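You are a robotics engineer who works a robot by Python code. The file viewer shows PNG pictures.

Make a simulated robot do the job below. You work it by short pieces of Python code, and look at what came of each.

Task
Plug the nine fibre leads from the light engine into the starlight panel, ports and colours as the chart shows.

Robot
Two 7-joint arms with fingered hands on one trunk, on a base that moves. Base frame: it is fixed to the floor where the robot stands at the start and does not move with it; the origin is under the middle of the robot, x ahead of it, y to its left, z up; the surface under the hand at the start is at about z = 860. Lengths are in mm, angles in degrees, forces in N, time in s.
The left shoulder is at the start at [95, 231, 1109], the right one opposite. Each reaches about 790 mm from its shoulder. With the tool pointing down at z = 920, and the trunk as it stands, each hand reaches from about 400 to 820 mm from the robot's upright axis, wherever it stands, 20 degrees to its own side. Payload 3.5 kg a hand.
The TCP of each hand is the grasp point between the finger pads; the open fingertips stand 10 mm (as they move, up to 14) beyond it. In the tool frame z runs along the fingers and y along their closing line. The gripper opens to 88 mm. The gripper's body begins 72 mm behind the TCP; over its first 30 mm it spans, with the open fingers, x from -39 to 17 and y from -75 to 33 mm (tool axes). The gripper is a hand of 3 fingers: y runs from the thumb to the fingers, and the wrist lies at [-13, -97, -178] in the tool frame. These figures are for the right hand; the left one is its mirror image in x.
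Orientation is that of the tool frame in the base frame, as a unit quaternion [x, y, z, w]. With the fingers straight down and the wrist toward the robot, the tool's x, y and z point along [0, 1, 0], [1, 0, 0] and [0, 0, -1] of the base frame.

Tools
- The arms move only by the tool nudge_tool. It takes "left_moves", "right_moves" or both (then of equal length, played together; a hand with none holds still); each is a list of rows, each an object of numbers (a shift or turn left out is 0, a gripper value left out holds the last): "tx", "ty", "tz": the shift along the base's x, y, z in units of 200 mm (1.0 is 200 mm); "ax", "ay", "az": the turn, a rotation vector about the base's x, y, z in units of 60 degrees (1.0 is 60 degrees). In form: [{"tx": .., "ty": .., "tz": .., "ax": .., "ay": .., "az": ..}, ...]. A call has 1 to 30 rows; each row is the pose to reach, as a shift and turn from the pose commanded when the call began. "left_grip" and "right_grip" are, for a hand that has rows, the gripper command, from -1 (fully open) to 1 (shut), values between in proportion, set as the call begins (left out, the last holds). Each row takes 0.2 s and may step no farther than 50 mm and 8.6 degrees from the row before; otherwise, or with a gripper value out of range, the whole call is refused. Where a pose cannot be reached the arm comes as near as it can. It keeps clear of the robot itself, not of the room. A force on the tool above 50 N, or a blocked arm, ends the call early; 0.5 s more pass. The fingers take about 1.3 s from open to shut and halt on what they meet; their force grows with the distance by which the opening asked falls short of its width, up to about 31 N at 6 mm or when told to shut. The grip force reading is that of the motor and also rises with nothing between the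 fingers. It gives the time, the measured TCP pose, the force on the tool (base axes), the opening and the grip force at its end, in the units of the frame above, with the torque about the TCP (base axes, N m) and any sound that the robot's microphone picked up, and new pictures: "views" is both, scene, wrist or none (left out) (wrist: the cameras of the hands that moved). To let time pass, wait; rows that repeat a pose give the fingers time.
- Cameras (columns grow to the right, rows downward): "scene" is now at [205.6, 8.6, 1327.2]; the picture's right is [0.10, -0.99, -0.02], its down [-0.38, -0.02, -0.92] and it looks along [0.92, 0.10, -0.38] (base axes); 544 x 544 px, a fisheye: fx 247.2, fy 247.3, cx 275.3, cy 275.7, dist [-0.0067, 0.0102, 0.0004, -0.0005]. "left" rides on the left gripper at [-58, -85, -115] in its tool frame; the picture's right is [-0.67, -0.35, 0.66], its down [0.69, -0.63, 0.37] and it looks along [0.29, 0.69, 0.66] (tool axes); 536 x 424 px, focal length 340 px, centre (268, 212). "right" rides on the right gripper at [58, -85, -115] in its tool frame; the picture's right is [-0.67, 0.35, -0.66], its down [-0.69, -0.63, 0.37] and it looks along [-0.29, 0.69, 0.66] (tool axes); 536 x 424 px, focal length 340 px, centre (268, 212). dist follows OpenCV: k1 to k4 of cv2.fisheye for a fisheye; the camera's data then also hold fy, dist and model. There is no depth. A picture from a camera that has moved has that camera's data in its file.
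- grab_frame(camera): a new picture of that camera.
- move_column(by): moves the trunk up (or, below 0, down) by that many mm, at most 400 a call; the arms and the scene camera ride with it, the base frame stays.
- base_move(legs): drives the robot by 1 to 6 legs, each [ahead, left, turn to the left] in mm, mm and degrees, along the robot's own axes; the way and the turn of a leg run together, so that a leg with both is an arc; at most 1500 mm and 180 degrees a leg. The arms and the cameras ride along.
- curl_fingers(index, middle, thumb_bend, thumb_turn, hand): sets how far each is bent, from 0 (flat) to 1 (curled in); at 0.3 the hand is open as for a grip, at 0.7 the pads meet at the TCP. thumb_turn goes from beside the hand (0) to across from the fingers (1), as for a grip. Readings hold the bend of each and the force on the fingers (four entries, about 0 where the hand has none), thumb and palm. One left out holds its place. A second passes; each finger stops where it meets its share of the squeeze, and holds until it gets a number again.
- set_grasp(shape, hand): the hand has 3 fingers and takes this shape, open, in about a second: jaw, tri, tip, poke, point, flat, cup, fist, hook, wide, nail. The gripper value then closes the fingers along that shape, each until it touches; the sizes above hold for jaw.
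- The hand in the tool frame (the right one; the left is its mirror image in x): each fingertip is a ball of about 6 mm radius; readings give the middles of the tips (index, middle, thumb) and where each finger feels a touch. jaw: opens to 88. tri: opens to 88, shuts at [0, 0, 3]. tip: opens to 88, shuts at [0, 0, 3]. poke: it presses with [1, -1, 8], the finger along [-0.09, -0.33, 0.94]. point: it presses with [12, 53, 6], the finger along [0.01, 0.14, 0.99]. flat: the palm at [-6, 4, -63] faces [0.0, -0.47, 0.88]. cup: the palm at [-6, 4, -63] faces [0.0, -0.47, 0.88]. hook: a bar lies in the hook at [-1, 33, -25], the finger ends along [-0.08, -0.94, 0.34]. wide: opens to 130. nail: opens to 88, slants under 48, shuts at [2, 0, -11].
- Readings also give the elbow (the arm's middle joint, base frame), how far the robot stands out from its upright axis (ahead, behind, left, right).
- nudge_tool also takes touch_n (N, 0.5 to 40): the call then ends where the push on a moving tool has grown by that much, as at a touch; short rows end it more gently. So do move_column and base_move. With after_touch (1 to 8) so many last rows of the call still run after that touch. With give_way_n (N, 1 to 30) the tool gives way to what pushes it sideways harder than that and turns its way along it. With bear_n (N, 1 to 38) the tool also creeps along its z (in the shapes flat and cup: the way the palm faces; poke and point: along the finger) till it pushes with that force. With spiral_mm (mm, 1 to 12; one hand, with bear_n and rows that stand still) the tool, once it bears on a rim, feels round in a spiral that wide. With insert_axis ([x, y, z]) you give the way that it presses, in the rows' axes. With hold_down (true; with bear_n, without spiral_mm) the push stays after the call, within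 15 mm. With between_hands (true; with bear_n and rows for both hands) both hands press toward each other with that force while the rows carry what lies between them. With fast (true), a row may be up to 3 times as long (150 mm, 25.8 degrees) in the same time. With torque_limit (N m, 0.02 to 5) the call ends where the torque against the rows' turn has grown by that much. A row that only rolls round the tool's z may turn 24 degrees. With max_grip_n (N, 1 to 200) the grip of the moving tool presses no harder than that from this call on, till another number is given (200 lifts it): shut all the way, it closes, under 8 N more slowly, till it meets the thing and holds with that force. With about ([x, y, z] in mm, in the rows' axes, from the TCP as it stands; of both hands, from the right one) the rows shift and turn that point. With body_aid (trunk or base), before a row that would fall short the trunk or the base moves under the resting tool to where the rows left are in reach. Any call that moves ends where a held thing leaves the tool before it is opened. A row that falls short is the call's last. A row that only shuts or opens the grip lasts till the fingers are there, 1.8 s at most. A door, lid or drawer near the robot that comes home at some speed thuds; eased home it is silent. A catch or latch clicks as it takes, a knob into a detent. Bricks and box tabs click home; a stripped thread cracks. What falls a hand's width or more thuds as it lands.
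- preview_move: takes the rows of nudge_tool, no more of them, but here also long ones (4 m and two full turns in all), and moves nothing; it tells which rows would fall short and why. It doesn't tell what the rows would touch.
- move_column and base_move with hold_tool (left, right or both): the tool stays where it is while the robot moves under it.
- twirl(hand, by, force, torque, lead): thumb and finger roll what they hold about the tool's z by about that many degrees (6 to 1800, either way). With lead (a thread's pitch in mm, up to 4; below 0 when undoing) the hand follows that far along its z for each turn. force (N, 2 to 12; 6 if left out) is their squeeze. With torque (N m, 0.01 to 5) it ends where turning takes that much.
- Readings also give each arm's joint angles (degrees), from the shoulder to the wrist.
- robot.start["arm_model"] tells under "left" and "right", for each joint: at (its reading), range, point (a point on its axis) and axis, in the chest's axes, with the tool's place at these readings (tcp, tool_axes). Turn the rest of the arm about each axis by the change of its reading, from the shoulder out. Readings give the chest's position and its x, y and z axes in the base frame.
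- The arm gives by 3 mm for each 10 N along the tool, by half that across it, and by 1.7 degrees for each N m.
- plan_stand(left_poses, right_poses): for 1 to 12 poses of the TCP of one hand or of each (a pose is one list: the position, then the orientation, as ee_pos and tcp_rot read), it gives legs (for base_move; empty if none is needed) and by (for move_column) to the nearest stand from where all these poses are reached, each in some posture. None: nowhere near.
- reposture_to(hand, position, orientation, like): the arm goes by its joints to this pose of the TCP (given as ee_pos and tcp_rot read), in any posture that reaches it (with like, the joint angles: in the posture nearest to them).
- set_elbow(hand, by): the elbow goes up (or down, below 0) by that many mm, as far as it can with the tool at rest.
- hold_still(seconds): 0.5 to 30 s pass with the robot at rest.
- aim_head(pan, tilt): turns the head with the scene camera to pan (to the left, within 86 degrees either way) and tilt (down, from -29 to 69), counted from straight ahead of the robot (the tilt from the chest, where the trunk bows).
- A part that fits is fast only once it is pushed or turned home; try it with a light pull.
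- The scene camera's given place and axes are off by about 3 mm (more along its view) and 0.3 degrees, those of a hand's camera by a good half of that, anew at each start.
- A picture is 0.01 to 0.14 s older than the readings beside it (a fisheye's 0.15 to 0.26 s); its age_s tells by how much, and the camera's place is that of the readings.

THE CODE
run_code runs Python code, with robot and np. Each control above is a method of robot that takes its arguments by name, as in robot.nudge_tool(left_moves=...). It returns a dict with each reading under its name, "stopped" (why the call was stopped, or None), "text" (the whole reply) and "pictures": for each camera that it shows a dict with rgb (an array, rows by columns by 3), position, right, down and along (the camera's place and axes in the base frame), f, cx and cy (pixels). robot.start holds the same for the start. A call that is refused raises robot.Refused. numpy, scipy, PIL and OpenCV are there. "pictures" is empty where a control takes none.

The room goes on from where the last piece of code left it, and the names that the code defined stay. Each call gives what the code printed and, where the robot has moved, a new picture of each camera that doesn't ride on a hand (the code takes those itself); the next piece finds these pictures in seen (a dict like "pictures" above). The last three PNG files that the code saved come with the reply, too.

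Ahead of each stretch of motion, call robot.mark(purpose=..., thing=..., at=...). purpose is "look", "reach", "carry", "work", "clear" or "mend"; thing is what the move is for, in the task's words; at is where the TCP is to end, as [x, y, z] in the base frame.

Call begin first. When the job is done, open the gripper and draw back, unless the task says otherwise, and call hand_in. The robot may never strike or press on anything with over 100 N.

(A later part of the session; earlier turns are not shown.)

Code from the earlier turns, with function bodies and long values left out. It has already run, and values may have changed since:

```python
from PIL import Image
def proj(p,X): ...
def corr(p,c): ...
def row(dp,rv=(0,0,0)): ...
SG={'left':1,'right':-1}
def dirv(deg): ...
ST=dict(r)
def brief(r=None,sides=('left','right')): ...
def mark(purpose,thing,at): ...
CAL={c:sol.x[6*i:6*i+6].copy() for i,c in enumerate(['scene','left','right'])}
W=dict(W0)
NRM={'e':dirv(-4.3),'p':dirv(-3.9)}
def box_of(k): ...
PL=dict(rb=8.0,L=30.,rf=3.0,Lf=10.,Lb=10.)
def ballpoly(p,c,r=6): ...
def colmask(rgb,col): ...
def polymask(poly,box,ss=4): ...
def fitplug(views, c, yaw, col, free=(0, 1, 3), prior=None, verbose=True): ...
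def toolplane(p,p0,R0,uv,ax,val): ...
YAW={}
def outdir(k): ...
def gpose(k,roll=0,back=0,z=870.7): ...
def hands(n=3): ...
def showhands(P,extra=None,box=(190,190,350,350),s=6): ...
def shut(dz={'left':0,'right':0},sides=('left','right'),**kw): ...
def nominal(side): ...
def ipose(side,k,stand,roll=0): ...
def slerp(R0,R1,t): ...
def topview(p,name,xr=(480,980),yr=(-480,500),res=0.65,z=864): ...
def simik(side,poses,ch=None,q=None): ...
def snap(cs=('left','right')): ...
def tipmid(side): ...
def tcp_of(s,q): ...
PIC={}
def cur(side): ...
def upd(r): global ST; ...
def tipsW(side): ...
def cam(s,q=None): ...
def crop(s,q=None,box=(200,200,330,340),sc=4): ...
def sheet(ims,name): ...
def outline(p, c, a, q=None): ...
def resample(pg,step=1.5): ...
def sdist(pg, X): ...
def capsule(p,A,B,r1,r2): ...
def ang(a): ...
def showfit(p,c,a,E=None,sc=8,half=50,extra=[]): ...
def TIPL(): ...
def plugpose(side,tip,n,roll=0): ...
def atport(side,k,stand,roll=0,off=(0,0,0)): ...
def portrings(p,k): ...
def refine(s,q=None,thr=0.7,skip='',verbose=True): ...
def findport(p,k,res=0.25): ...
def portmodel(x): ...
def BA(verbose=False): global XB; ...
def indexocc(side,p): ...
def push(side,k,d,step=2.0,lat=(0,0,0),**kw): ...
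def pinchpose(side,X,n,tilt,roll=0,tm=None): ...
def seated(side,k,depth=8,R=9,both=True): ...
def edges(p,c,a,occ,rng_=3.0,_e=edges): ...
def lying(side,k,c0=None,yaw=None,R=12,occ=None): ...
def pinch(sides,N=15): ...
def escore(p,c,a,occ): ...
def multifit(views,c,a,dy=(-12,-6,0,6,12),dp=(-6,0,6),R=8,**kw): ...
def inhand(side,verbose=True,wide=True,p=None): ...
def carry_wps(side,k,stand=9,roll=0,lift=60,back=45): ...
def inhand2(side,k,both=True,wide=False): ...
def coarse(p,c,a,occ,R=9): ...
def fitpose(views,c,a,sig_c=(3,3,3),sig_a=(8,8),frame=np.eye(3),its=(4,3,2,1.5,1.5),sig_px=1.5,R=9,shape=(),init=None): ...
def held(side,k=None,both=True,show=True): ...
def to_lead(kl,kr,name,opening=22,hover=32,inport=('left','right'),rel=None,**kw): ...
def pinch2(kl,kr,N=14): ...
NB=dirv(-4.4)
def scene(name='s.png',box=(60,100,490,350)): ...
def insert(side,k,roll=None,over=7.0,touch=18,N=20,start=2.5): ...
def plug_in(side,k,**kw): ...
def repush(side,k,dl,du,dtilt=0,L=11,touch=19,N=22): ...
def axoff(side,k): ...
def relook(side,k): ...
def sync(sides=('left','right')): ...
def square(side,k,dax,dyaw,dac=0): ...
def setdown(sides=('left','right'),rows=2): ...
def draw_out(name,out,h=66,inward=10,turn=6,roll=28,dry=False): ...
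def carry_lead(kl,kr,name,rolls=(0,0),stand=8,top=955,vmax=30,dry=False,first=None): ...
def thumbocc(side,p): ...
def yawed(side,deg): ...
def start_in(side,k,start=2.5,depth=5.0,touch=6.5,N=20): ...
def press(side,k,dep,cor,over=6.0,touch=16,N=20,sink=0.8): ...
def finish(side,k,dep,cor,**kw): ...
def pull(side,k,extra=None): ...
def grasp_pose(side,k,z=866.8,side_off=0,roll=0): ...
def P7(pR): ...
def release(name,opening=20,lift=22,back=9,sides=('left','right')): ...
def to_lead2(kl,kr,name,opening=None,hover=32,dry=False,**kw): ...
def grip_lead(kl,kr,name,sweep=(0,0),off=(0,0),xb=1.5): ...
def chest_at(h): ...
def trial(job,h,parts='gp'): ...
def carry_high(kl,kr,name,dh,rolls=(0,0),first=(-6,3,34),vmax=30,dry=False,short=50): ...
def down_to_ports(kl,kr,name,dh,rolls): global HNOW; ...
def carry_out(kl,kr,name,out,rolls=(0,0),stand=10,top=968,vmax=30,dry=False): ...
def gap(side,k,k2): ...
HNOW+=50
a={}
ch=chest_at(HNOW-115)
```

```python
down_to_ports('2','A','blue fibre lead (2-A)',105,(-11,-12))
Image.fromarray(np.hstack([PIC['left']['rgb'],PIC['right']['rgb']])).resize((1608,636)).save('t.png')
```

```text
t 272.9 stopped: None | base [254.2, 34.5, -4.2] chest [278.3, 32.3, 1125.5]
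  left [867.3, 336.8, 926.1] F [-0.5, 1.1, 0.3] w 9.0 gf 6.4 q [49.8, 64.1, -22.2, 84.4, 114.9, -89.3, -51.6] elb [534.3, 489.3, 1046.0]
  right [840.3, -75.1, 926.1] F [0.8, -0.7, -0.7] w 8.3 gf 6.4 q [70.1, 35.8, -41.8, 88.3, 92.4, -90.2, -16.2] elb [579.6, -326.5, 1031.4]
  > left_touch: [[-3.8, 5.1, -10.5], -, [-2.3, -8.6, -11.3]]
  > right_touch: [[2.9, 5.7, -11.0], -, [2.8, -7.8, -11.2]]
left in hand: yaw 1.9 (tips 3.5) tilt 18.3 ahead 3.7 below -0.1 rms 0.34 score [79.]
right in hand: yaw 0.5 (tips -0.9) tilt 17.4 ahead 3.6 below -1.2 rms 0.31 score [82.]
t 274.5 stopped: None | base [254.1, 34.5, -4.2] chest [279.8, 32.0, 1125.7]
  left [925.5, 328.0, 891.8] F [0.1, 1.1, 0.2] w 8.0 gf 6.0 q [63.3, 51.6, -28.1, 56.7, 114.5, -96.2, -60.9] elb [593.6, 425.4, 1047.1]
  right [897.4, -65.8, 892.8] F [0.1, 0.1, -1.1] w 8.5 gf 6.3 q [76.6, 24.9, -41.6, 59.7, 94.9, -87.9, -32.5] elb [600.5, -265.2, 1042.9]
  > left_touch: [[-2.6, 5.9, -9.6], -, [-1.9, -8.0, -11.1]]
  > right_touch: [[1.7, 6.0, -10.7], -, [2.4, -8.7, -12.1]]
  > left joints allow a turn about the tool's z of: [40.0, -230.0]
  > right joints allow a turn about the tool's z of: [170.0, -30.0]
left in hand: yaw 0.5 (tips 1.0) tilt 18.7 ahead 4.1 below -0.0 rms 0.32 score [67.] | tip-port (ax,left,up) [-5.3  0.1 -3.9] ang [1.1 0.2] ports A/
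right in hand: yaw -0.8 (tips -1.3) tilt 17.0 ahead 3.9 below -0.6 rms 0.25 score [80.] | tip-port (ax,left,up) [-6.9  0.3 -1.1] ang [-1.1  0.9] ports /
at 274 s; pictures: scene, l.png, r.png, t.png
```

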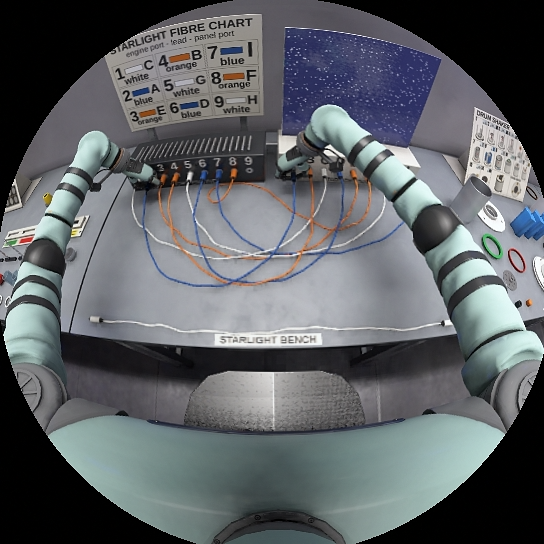

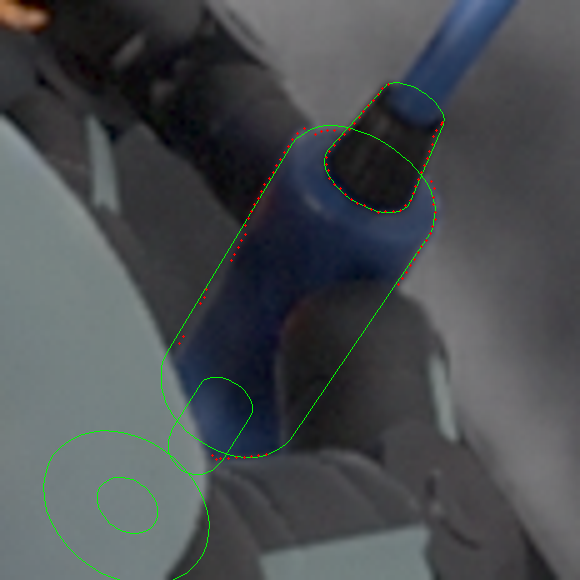

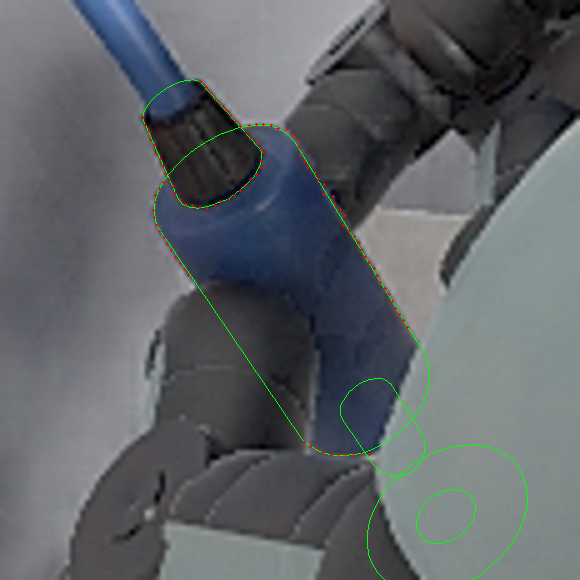

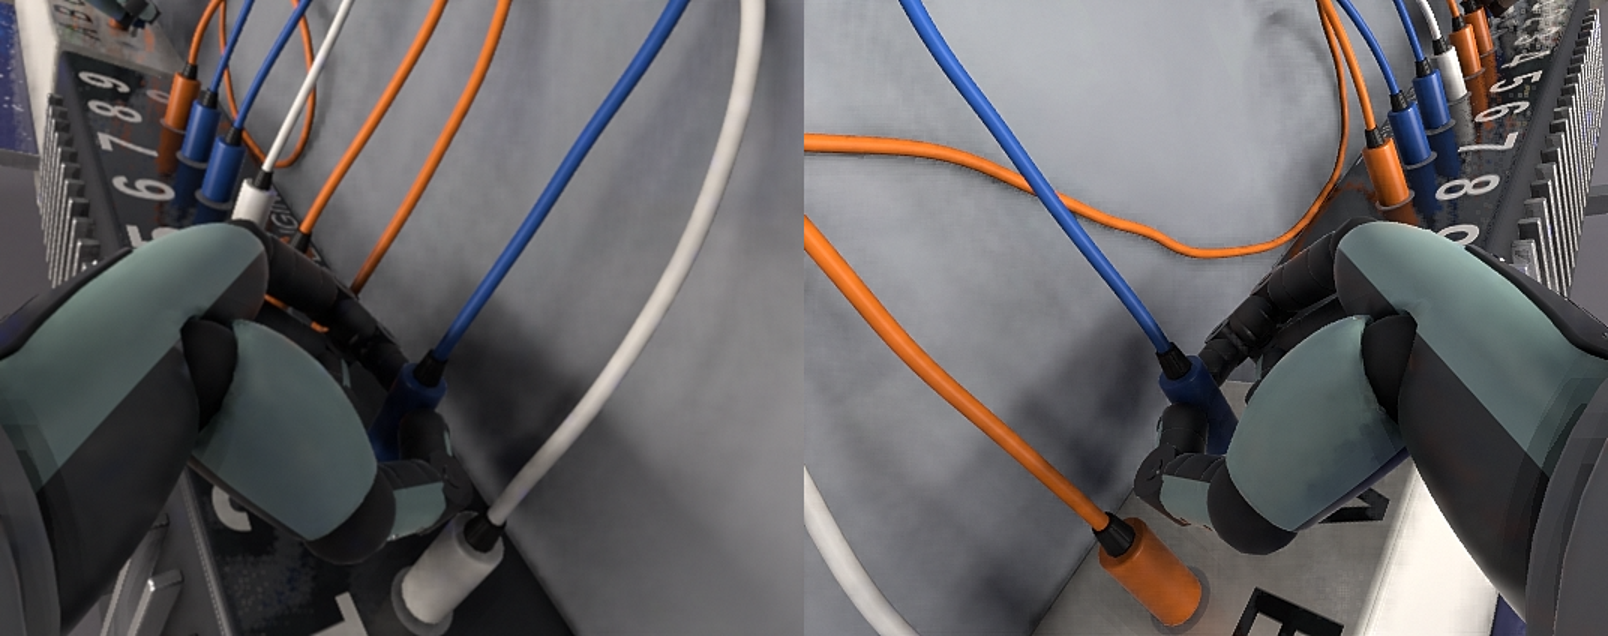

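```python
print(PL)
for s,ks in (('left','1568'),('right','B876')):
    pc=cam(s); pr,o=refine(s,thr=0.8)
    print(s,'shift by refine',pr['position']-pc['position'],'reading-fused',np.array(ST[s+'_ee_pos'])-cur(s)[0])
    ims=[]
    for k in ks:
        n=NRM[box_of(k)]; c0=W[k]-n*(PL['L']/2+0.6); fr=np.array([n,[-n[1],n[0],0],[0,0,1]]).T; Lf=PL['Lf']; PL['Lf']=0.5
        try:
            c,a,E,st=fitpose([(pc,thumbocc(s,pc))],c0,n,sig_c=(2,2,2),sig_a=(1,1),frame=fr,R=6)
            print('  ',k,fr.T@(c-c0),'px',proj(pc,c)-proj(pc,c0),'rms %.2f n %d'%(st['rms'],st['n']))
            ims.append(showfit(pc,c0,n,E[0],sc=4,half=48,extra=portrings(pc,k)))
        except Exception as e: print(k,e)
        finally: PL['Lf']=Lf
    sheet(ims,s[0]+'.png')
```

```text
{'rb': np.float64(6.6333954299985916), 'L': np.float64(28.2203276543795), 'rf': np.float64(2.6573596645000737), 'Lf': np.float64(8.855906047884197), 'Lb': np.float64(7.965200432164028), 'rb0': np.float64(3.9191594500630704), 'rb1': np.float64(2.7445704454379185), 'fil': 1.0}
left {'A': ([-0.4, -0.7], 0.83)}
   view corr [ 0.1   0.22  0.17 -0.04  0.02 -0.01]
left shift by refine [ 0.2  0.1 -0.2] reading-fused [ 1.1 -0.7  0.1]
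   1 [-3.5 -0.3  0.6] px [ 3.  -5.1] rms 0.47 n 130
   5 [-2.5  0.  -1. ] px [ 2.6 -3.2] rms 0.43 n 74
   6 [-1.8  0.3 -0.7] px [ 1.8 -1.8] rms 0.30 n 95
   8 [-0.2 -0.1 -1.1] px [1.4 0.1] rms 0.35 n 84
right {}
right shift by refine [0. 0. 0.] reading-fused [-0.5  0.4  0. ]
   B [-0.5 -1.2  1.9] px [0.9 3.9] rms 0.25 n 134
   8 [ 0.5 -1.2  0.6] px [0.6 1.3] rms 0.31 n 97
   7 [ 0.2 -0.8 -0.7] px [-1.2  1. ] rms 0.51 n 90
   6 [-0.9 -0.4  0.1] px [-0.2 -0.9] rms 0.38 n 84
at 274 s; pictures: l.png, r.png
```

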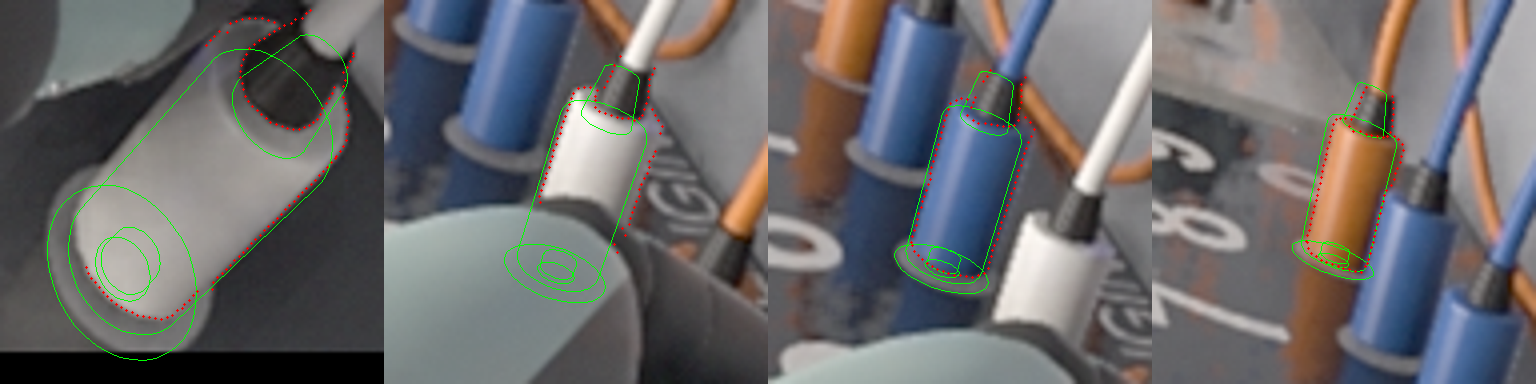

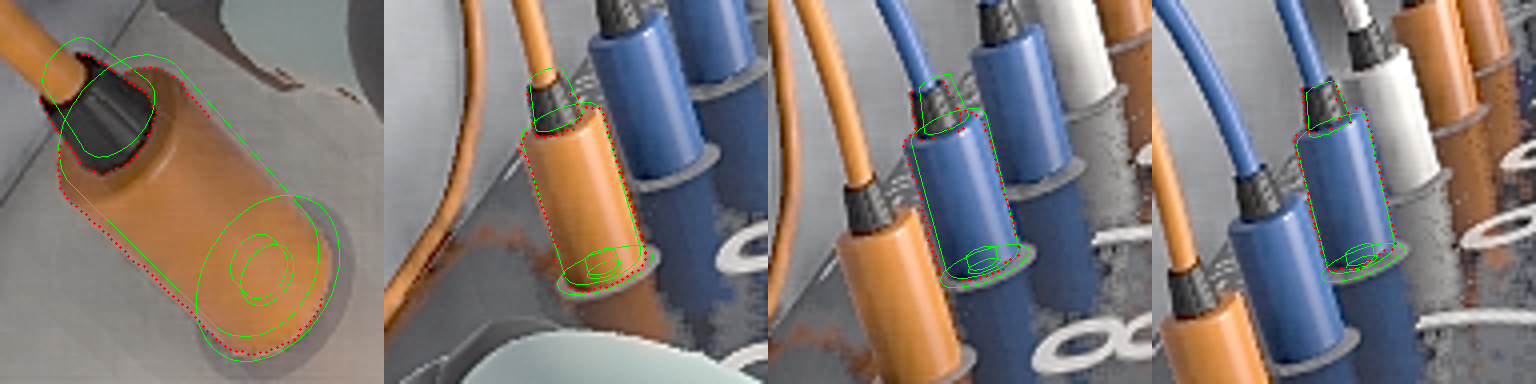

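```python
def seatfix(side,keys,apply=True,show=True):
    q=dict(PIC[side]); x=np.zeros(6); sg=np.r_[[1.3]*3,[0.12]*3]; Lf=PL['Lf']; PL['Lf']=0.5
    try:
        C={k:W[k]-NRM[box_of(k)]*(PL['L']/2+0.5) for k in keys}
        def camx(x): return corr(dict(q,position=q['position']+x[:3]),CAL[side]+np.r_[0,0,0,x[3:]])
        occ=thumbocc(side,cam(side))
        for rg in (7,5,3.5,2.5,2,1.5):
            p=camx(x); E={k:edges(p,C[k],NRM[box_of(k)],occ,rg if j==0 else min(rg,4)) for j,k in enumerate(keys)}
            G={k:{t:(np.array([e[1] for e in E[k] if e[0]==t]),np.array([e[2] for e in E[k] if e[0]==t])) for t in ('body','boot')} for k in keys}
            def res(x):
                p=camx(x); r=[];w=[]
                for k in keys:
                    O=outline(p,C[k],NRM[box_of(k)])
                    for t in ('body','boot'):
                        if len(G[k][t][0]): r.append(sdist(O[t],G[k][t][0])); w.append(G[k][t][1]/2.5)
                return np.concatenate(r),np.concatenate(w)
            r0,w=res(x); J=np.array([(res(x+e*.05)[0]-r0)/.05 for e in np.eye(6)]).T; x0=x.copy()
            for _ in range(3):
                r=r0+J@(x-x0); ww=w**2/(1+(r/(rg*.35))**2)
                x=x-np.linalg.solve(J.T@(J*ww[:,None])+np.diag(1/sg**2),J.T@(ww*r)+x/sg**2)
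        p=camx(x); print(side,'camera shift',x[:3],'turn',np.round(x[3:],2).tolist(),'rms %.2f'%np.sqrt((ww*r*r).sum()/ww.sum()))
        if show: sheet([showfit(p,C[k],NRM[box_of(k)],E[k],sc=4,half=48,extra=portrings(p,k)) for k in keys[:4]],side[0]+'s.png')
    finally: PL['Lf']=Lf
    if apply: PIC[side]=dict(q,position=q['position']+x[:3])
    return x
seatfix('left','1678'); seatfix('right','B876')
held('left','2',both=False,show=False); held('right','A',both=False,show=False)
```

```text
left camera shift [1.2 0.6 1.1] turn [-0.0, -0.02, 0.01] rms 0.43
right camera shift [-0.4  1.  -0.5] turn [0.02, 0.02, 0.04] rms 0.41
left in hand: yaw 0.5 (tips 0.9) tilt 18.2 ahead 3.4 below 0.2 rms 0.33 score [66.] | tip-port (ax,left,up) [-4.9  0.7 -2.8] ang [1.  0.7] ports A/
right in hand: yaw -0.7 (tips -1.3) tilt 17.0 ahead 3.9 below -0.6 rms 0.25 score [80.] | tip-port (ax,left,up) [-7.3  1.3 -1.6] ang [-1.1  0.9] ports /
at 274 s; pictures: ls.png, rs.png
```

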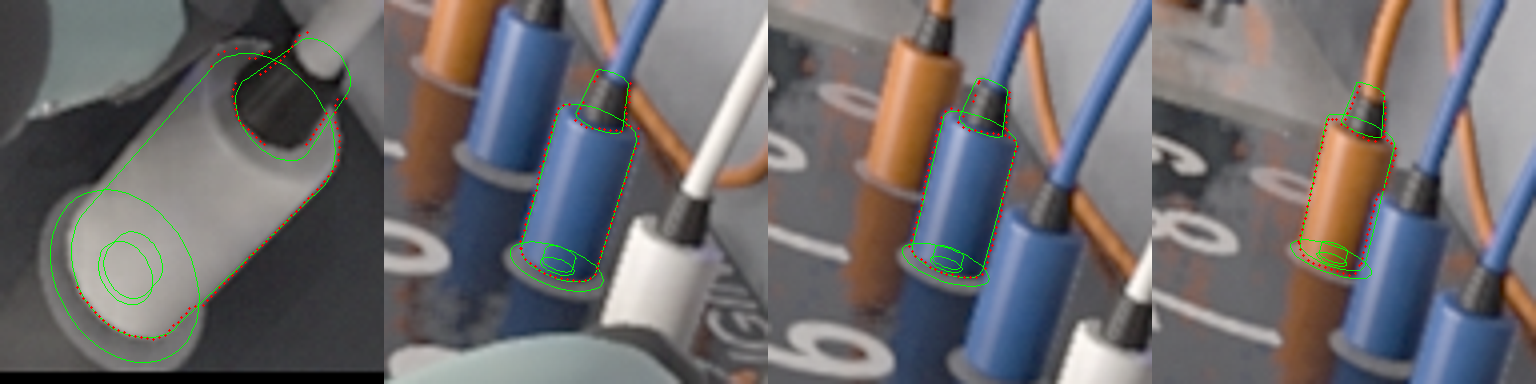

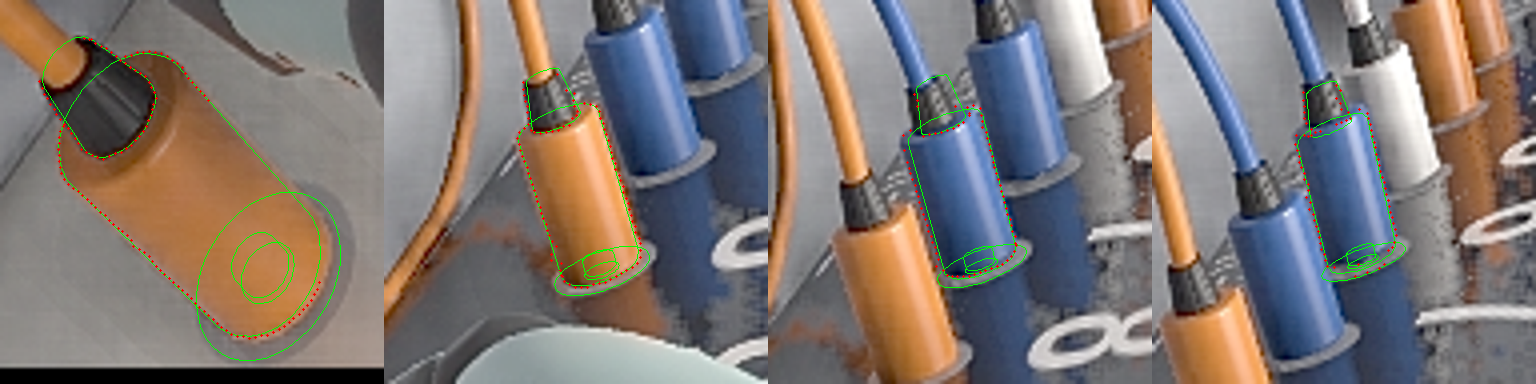

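```python
def bigcrop(p,X,half=55,sc=8):
    uv=proj(p,X); box=(int(uv[0])-half,int(uv[1])-half,int(uv[0])+half,int(uv[1])+half)
    a=np.array(Image.fromarray(p['rgb']).crop(box).resize((2*half*sc,2*half*sc),Image.BICUBIC)).astype(float)
    return Image.fromarray(np.clip(255*(a/255)**0.7*1.1,0,255).astype(np.uint8))
def avgpic(s,n=6):
    q=dict(PIC[s]); q['rgb']=np.mean([robot.grab_frame(camera=s)['pictures'][s]['rgb'].astype(float) for _ in range(n)],0).astype(np.uint8); return cam(s,q)
pl_=avgpic('left'); pr_=avgpic('right')
sheet([bigcrop(pl_,W['1']-NB*14,sc=7),bigcrop(pr_,W['B']-NB*14,sc=7)],'t.png')
sheet([bigcrop(pl_,W['6']-NB*14,half=70,sc=5),bigcrop(pr_,W['5']-NB*14,half=70,sc=5)],'u.png')
```

```text
at 274 s; pictures: t.png, u.png
```

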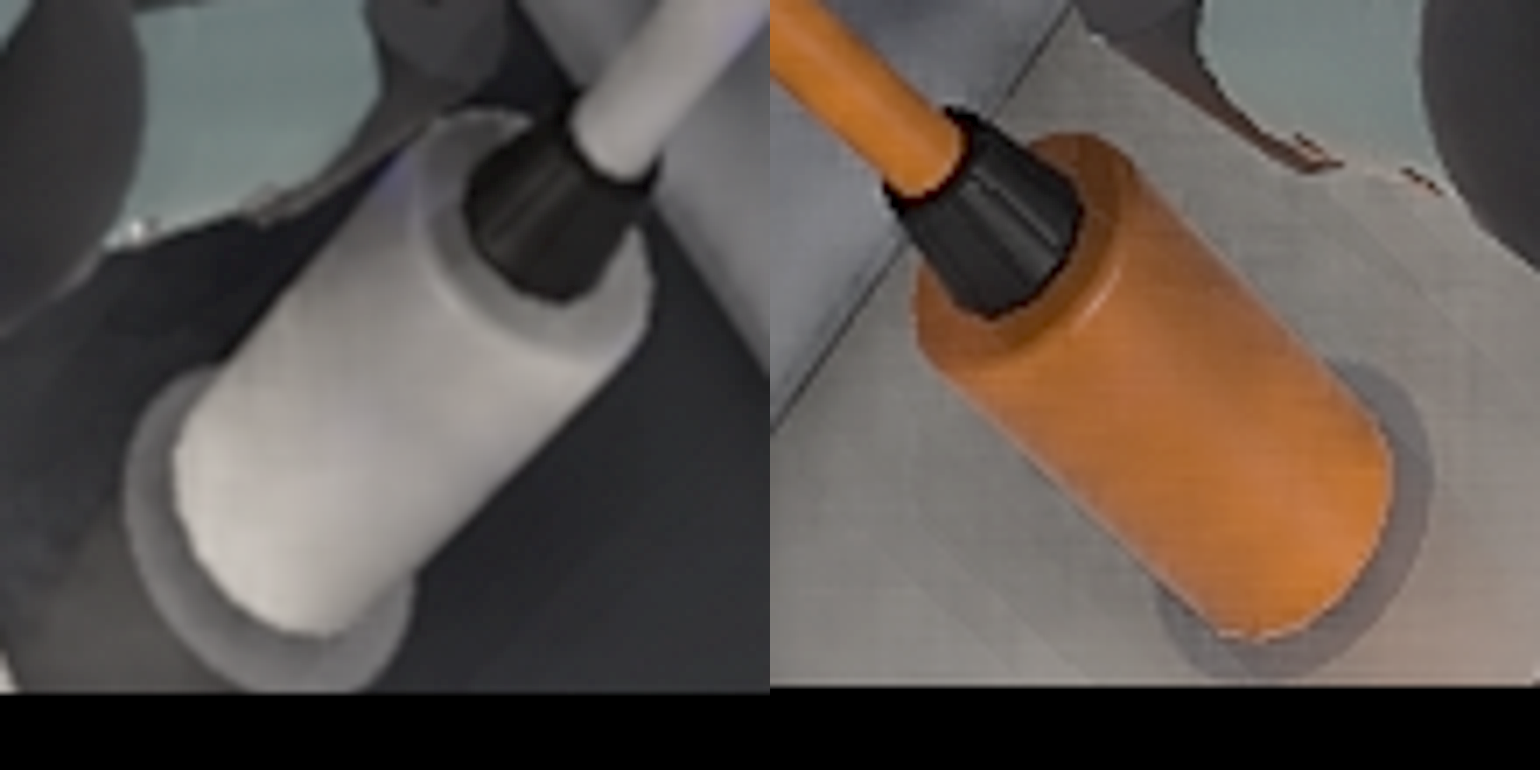

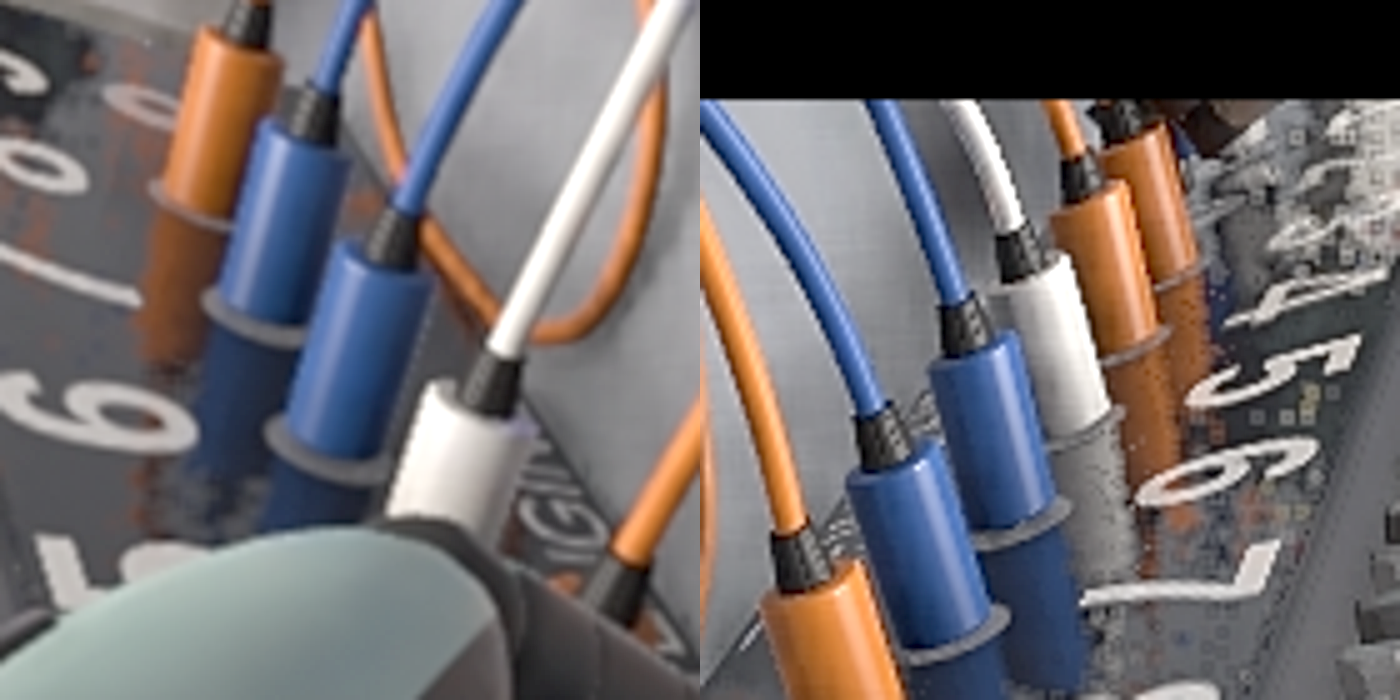

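```python
dep,cor=start_in('left','2',start=3.5,depth=4.5)
```

```text
t 276.1 stopped: None | base [254.1, 34.5, -4.2] chest [279.0, 32.0, 1125.0]
  left [930.8, 327.4, 894.2] F [-5.2, 1.0, 1.1] w 8.0 gf 20.2 q [66.3, 49.7, -28.6, 51.2, 114.8, -98.2, -63.2] elb [604.7, 413.8, 1053.9]
  > left_touch: [[-0.2, 4.9, -9.5], -, [-2.1, -7.3, -10.5]]
  > right_touch: [[2.1, 6.2, -11.2], -, [2.7, -8.6, -11.0]]
  > left joints allow a turn about the tool's z of: [20.0, -220.0]
left in hand: yaw -0.5 (tips -0.8) tilt 18.8 ahead 4.1 below 0.2 rms 0.40 score [67.] | tip-port (ax,left,up) [-6.8 -0.4 -0.8] ang [ 1.1 -0.2] ports /
   depth 1.0 angle error [ 1.1 -0.2] lever 26.1 pinch off axis [-0.9 -0.6] -> corr [ 0.5 -0.1]
at 276 s; pictures: scene, l.png
```

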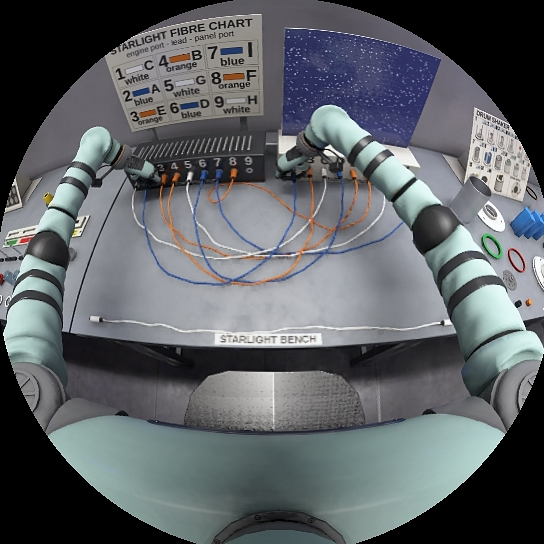

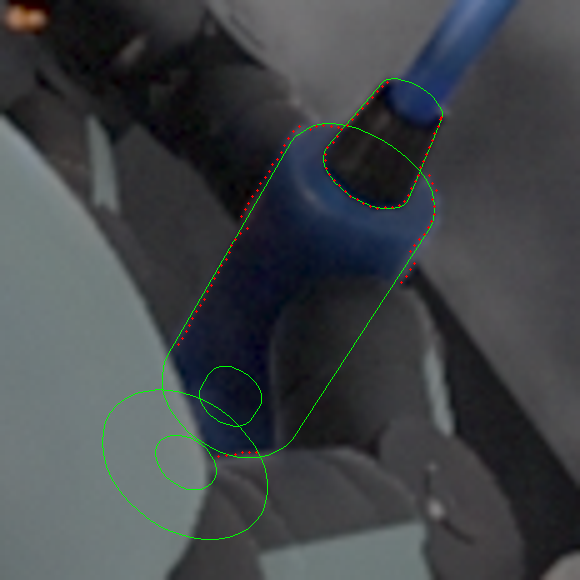

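```python
def recheck(side,k,keys):
    seatfix(side,keys,show=False); n=NRM[box_of(k)]; Lf=PL['Lf']; PL['Lf']=1.0
    try: c,a=held(side,k,both=False,show=False)
    finally: PL['Lf']=Lf
    tip=c+a*TIPL()-W[k]; dep=tip@n; e=ang(a)-ang(n); lever=(W[k]-tipsW(side)[[0,2]].mean(0))@n; t=np.array([-n[1],n[0],0])
    print('   depth %.1f tip off'%dep,np.array([tip@t,tip[2]]),'angle error',e,'pinch off axis',axoff(side,k)[1:],'-> corr',np.radians(e)*lever)
    return dep,np.radians(e)*lever,np.hypot(tip@t,tip[2])
dep,cor,off=recheck('left','2','1678')
if off<1.8: ok=finish('left','2',dep,cor); print(ok)
```

```text
left camera shift [1.6 0.3 1.1] turn [-0.02, -0.02, 0.02] rms 0.45
left in hand: yaw -0.7 (tips -0.9) tilt 18.9 ahead 4.2 below 0.3 rms 0.38 score [67.] | tip-port (ax,left,up) [-5.2  0.1  0.1] ang [ 1.3 -0.3] ports /
   depth 2.7 tip off [0.3 0.1] angle error [ 1.3 -0.3] pinch off axis [-0.4  0.5] -> corr [ 0.5 -0.1]
t 277.7 stopped: None | base [254.1, 34.5, -4.2] chest [277.1, 33.0, 1126.2]
  left [939.6, 329.2, 896.0] F [-11.8, 2.3, -0.2] w 8.0 gf 20.0 q [68.8, 47.7, -28.7, 45.5, 114.1, -98.5, -66.0] elb [610.7, 399.9, 1055.6]
  > left_touch: [[-2.1, 6.2, -9.0], -, [-4.1, -7.4, -11.1]]
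  > right_touch: [[3.6, 6.1, -11.4], -, [3.0, -7.9, -10.9]]
  > left joints allow a turn about the tool's z of: [10.0, -220.0]
  > heard: snap
pull left 2 5.3 N moved -2.7 
2 front face - port (ax,left,up) [-0.2 -0.2 -0.1] ang [-0.8 -0.2] rms 0.41 n 101
   pinch off axis [-19.    0.5   0.2]
True
at 279 s; pictures: scene, l.png
```

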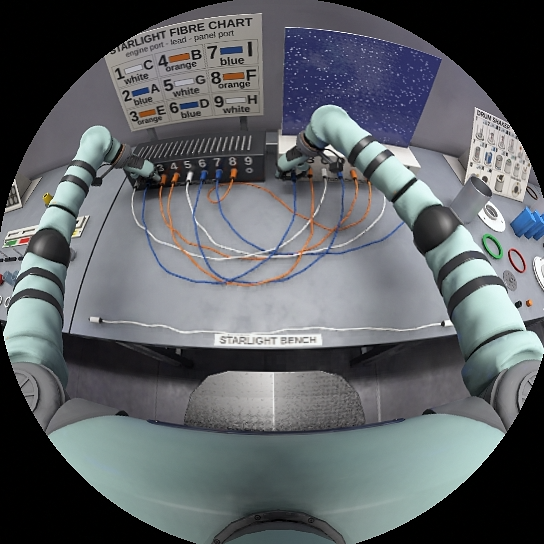

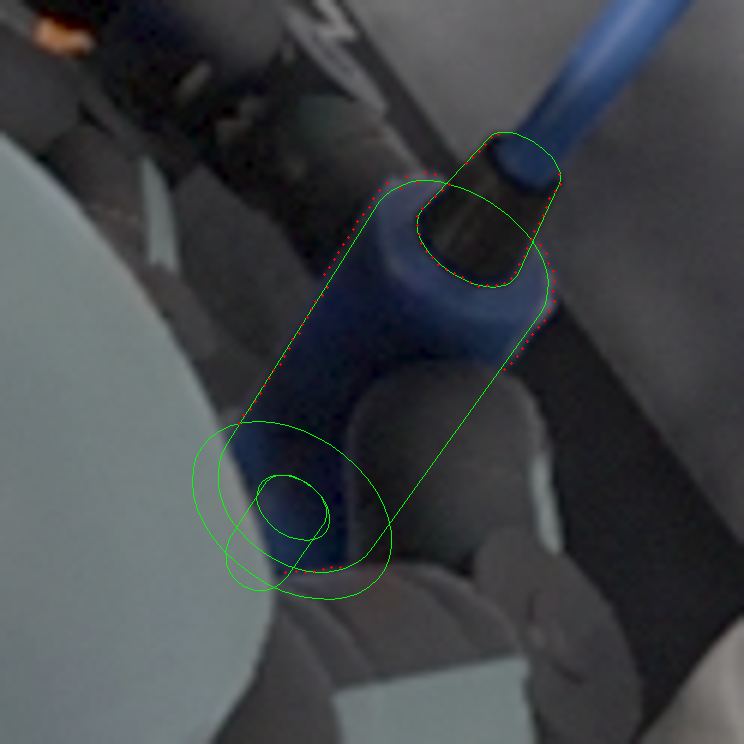

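```python
seatfix('right','B876',show=False); held('right','A',both=False,show=False)
dep,cor=start_in('right','A')
dep,cor,off=recheck('right','A','B876')
```

```text
right camera shift [-0.2  1.2 -0.3] turn [0.02, 0.02, 0.04] rms 0.42
right in hand: yaw 1.8 (tips 4.4) tilt 19.1 ahead 3.0 below -0.6 rms 0.30 score [78.] | tip-port (ax,left,up) [-7.1  1.7 -4. ] ang [ 0.8 -1.8] ports /
t 281.0 stopped: None | base [254.1, 34.5, -4.2] chest [280.0, 32.2, 1126.8]
  right [909.7, -66.7, 894.0] F [-3.4, 2.0, -1.4] w 8.8 gf 20.0 q [77.6, 24.2, -41.4, 57.4, 93.3, -86.3, -34.4] elb [607.6, -259.0, 1045.1]
  > left_touch: [[-0.8, 5.9, -8.7], -, [-1.8, -7.8, -12.0]]
  > right_touch: [[0.4, 6.0, -8.7], -, [2.7, -8.1, -11.8]]
  > right joints allow a turn about the tool's z of: [160.0, -20.0]
right in hand: yaw -3.3 (tips -4.6) tilt 17.7 ahead 3.0 below -0.2 rms 0.30 score [79.] | tip-port (ax,left,up) [-3.5 -0.1  0. ] ang [-4.3  2.2] ports /
   depth 4.3 angle error [-4.3  2.2] lever 21.6 pinch off axis [ 1.3 -0.9] -> corr [-1.6  0.8]
right camera shift [-0.5  0.5  0.3] turn [0.03, 0.01, 0.02] rms 0.39
right in hand: yaw -3.4 (tips -4.5) tilt 17.6 ahead 3.0 below -0.2 rms 0.28 score [79.] | tip-port (ax,left,up) [-4.1  0.4  0.4] ang [-4.3  2.4] ports /
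   depth 3.8 tip off [-0.2  0.7] angle error [-4.3  2.4] pinch off axis [ 1.7 -0.6] -> corr [-1.7  0.9]
at 281 s; pictures: scene, r.png
```

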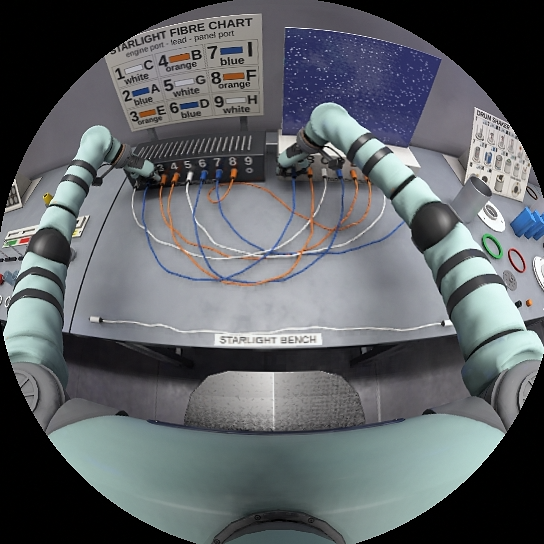

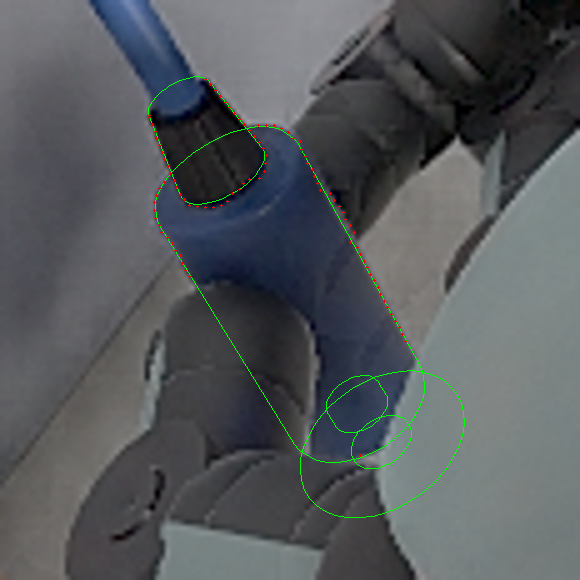

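```python
ok=finish('right','A',dep,cor); print(ok)
```

```text
t 283.0 stopped: None | base [254.0, 34.5, -4.2] chest [279.5, 32.0, 1127.2]
  right [917.1, -68.1, 894.8] F [-16.2, 2.9, -4.0] w 8.8 gf 19.7 q [79.0, 22.7, -40.9, 52.4, 93.5, -85.6, -37.8] elb [605.0, -251.3, 1051.4]
  > left_touch: [[-0.4, 7.1, -8.8], -, [-0.6, -8.1, -11.1]]
  > right_touch: [[1.4, 6.1, -9.0], -, [4.0, -6.7, -11.6]]
  > right joints allow a turn about the tool's z of: [160.0, -20.0]
  > heard: snap
pull right A 7.4 N moved -4.3 
A front face - port (ax,left,up) [ 1.1 -0.  -0.2] ang [ 1.8 -0.7] rms 0.33 n 103
   pinch off axis [-17.   -2.   -0.5]
True
at 284 s; pictures: scene, r.png
```

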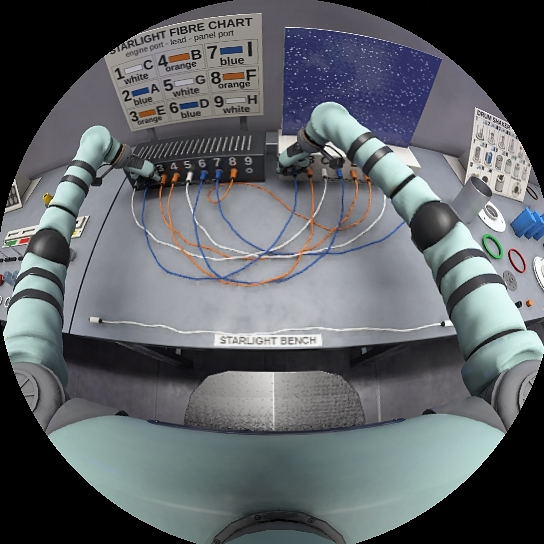

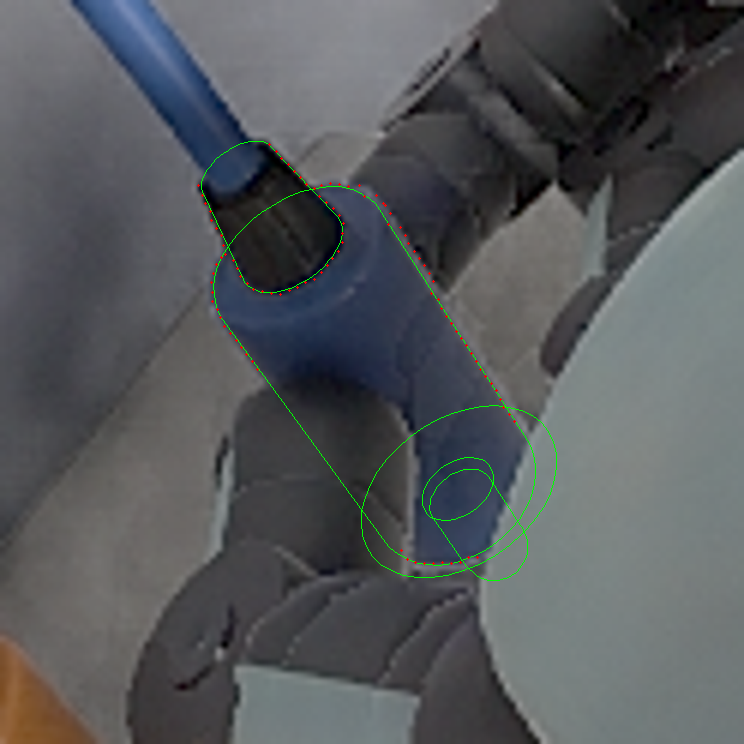

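```python
release('blue fibre lead (2-A)',opening=15.8,lift=28,back=20)
print(ST['left_finger forces'],ST['right_finger forces'])
mark('reach','white fibre lead (9-H)',cur('left')[0]+[0,0,145])
upd(robot.move_column(by=145)); HNOW+=145; brief(); print(ST['chest axes'])
to_lead2('l8','r8','white fibre lead (9-H)',dry=True,hover=29)
```

```text
t 287.1 stopped: None | base [254.1, 34.5, -4.2] chest [278.9, 30.9, 1125.8]
  left [914.2, 324.7, 923.1] F [0.7, 0.6, 0.6] w 16.6 gf 0.1 q [64.2, 54.1, -28.0, 61.5, 117.7, -100.4, -55.3] elb [592.1, 432.6, 1060.4]
  right [891.3, -64.1, 922.1] F [0.0, -0.6, -0.3] w 17.1 gf 0.1 q [77.7, 27.0, -41.5, 65.3, 95.2, -90.5, -27.0] elb [603.3, -271.2, 1053.6]
  > left joints allow a turn about the tool's z of: [50.0, -230.0]
  > right joints allow a turn about the tool's z of: [180.0, -40.0]
[0.0, 0.1, 0.0, 0.1, 0.1, 0.0] [0.0, 0.1, 0.0, 0.0, 0.1, 0.0]
t 289.4 stopped: None | base [254.1, 34.5, -4.2] chest [239.1, 35.7, 1275.5]
  left [915.4, 323.7, 1065.3] F [0.8, 0.9, -0.2] w 15.9 gf 0.2 q [66.3, 38.8, -17.1, 36.1, 103.6, -105.4, -66.8] elb [586.5, 367.4, 1224.3]
  right [892.6, -61.7, 1067.3] F [-0.2, 0.3, -0.4] w 17.1 gf 0.1 q [74.3, 15.2, -32.5, 43.7, 88.5, -89.0, -41.6] elb [569.7, -218.6, 1217.8]
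[[0.9966, -0.0748, -0.0342], [0.0748, 0.9972, -0.001], [0.0342, -0.0016, 0.9994]]
   left [708. 376. 974.] [  5.  55.  -7. 118.  63. -81.   8.] err 0 elbow [ 356.  511. 1099.] wrist [ 606.  379. 1149.]
   left [557. 413. 887.] [-27.  35.  -3. 132.  20. -79.  37.] err 0 elbow [ 184.  447. 1051.] wrist [ 456.  356. 1053.]
   left [557. 413. 858.] [-27.  35.  -6. 126.  14. -73.  38.] err 0 elbow [ 184.  444. 1048.] wrist [ 456.  356. 1024.]
   right [ 659. -242.  975.] [ 21.  50. -32. 126.  54. -96.  38.] err 0 elbow [ 360. -429. 1095.] wrist [ 558. -227. 1150.]
   right [ 491. -372.  887.] [-23.  58. -20. 133.  18. -82.  66.] err 0 elbow [ 160. -447. 1119.] wrist [ 399. -301. 1053.]
   right [ 491. -372.  858.] [-21.  56. -24. 128.  13. -78.  67.] err 0 elbow [ 163. -442. 1110.] wrist [ 399. -301. 1024.]
15 rows; PREVIEW: every row is in reach
left fingertips at the last pose, as now bent (base frame): [[569.0, 406.0, 897.0], [552.0, 404.0, 928.0], [541.0, 406.0, 899.0]]
right fingertips at the last pose, as now bent (base frame): [[503.0, -367.0, 898.0], [487.0, -362.0, 928.0], [475.0, -366.0, 899.0]]
at 289 s; pictures: scene
```

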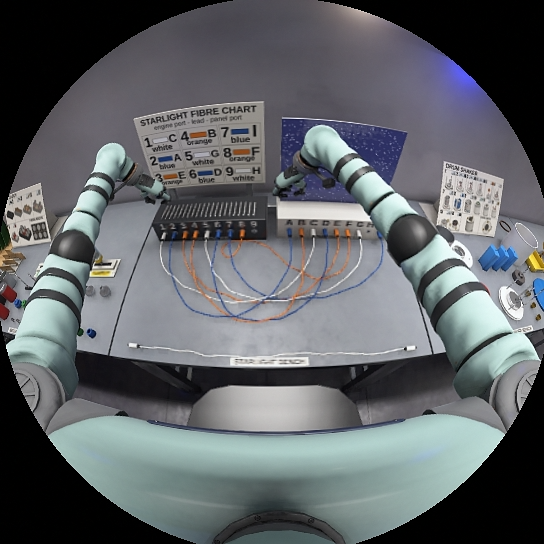

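```python
to_lead2('l8','r8','white fibre lead (9-H)',opening=20.5,hover=29)
```

```text
t 293.5 stopped: None | base [254.1, 34.5, -4.2] chest [234.1, 34.7, 1274.5]
  left [552.8, 413.0, 888.3] F [0.2, -0.5, -0.4] w 21.5 gf 0.0 q [-27.9, 32.7, -1.1, 131.9, 20.5, -78.0, 33.2] elb [179.3, 436.2, 1045.2]
  right [485.8, -374.3, 889.6] F [-0.3, 0.4, 0.3] w 20.5 gf 0.0 q [-25.8, 52.9, -15.1, 134.3, 18.2, -81.6, 59.9] elb [141.9, -431.7, 1104.7]
  > left joints allow a turn about the tool's z of: [310.0, -60.0]
  > right joints allow a turn about the tool's z of: [100.0, -320.0]
l8 [556.  410.8 866.6] [85.3  0.2] rms 0.52 n 141
r8 [ 490.8 -370.1  866.6] [-95.6   0.3] rms 0.58 n 141
at 294 s; pictures: scene, l.png
```

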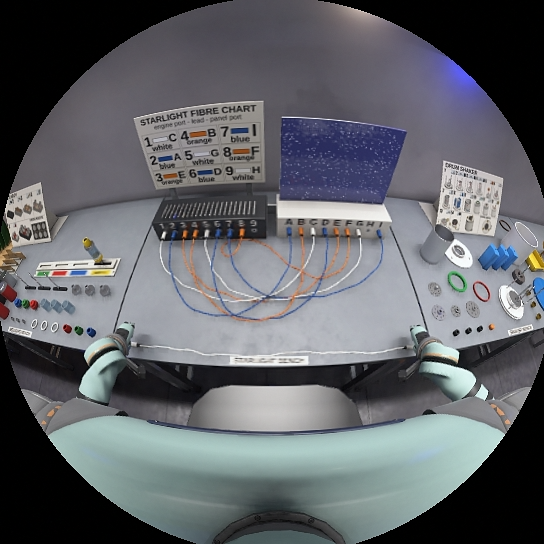

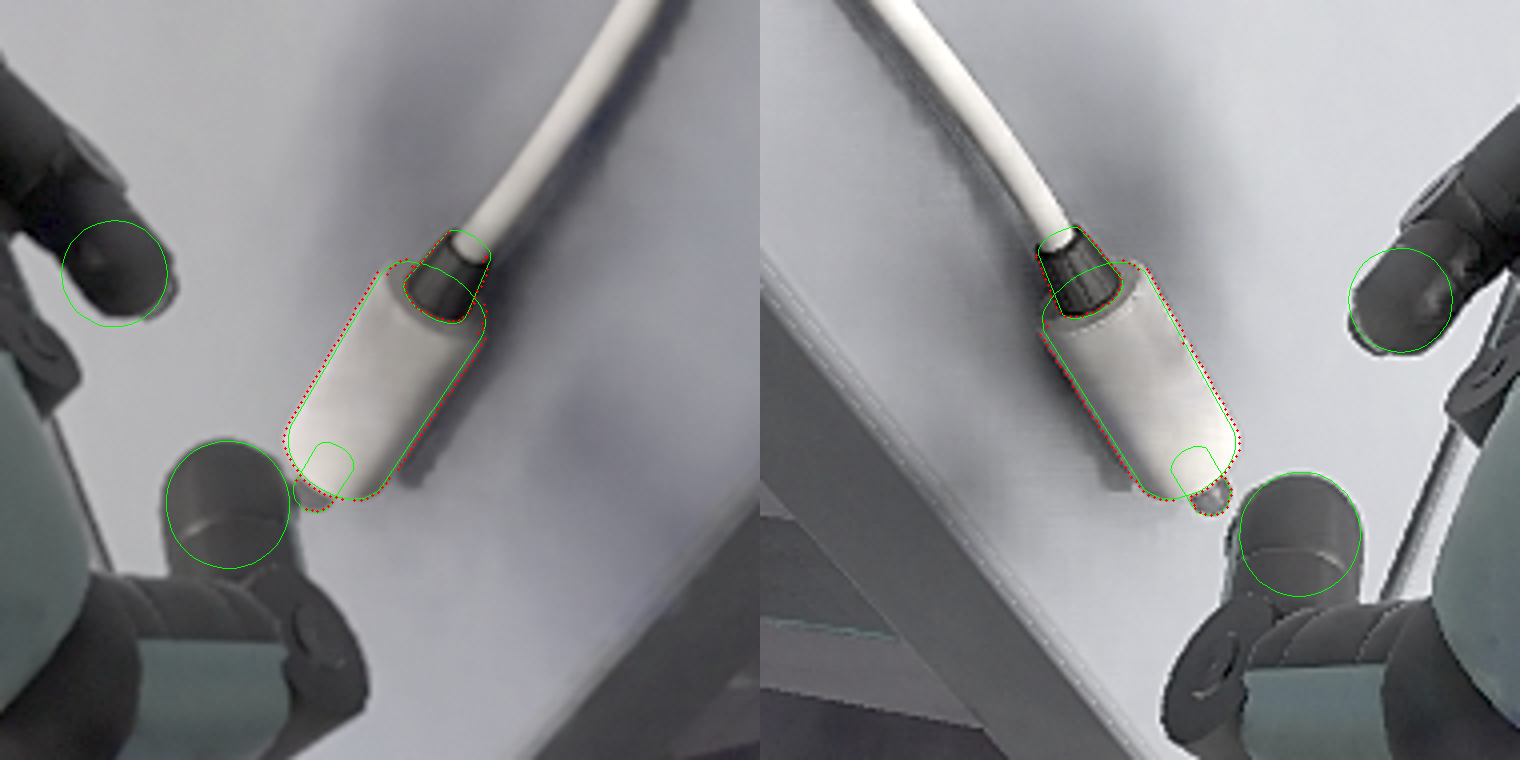

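```python
grip_lead('l8','r8','white fibre lead (9-H)',xb=0.8)
```

```text
t 295.3 stopped: None | base [254.1, 34.5, -4.2] chest [234.2, 33.3, 1273.6]
  left [558.9, 411.0, 859.6] F [-0.1, -0.9, 0.3] w 21.5 gf 0.0 q [-27.3, 31.8, -3.7, 126.5, 15.5, -71.9, 32.5] elb [179.5, 430.1, 1039.2]
  right [492.3, -369.6, 858.9] F [-0.9, 0.1, 0.4] w 21.7 gf 0.1 q [-22.9, 49.9, -19.7, 128.6, 12.9, -79.3, 60.5] elb [149.8, -423.5, 1084.8]
  > left joints allow a turn about the tool's z of: [310.0, -60.0]
  > right joints allow a turn about the tool's z of: [90.0, -320.0]
left [574.  404.5 869.1 541.6 407.1 868.5]
right [ 509.  -364.3  867.7  476.5 -361.3  868.9]
l8 [556.5 411.1 866.6] [85.5  0.1] ahead 5.2 across -1.7 dyaw -0.1 score 0.63
r8 [ 490.1 -369.9  866.6] [-96.1   0.1] ahead 7.2 across -2.0 dyaw -0.7 score 0.64
at 295 s; pictures: scene, l.png
```

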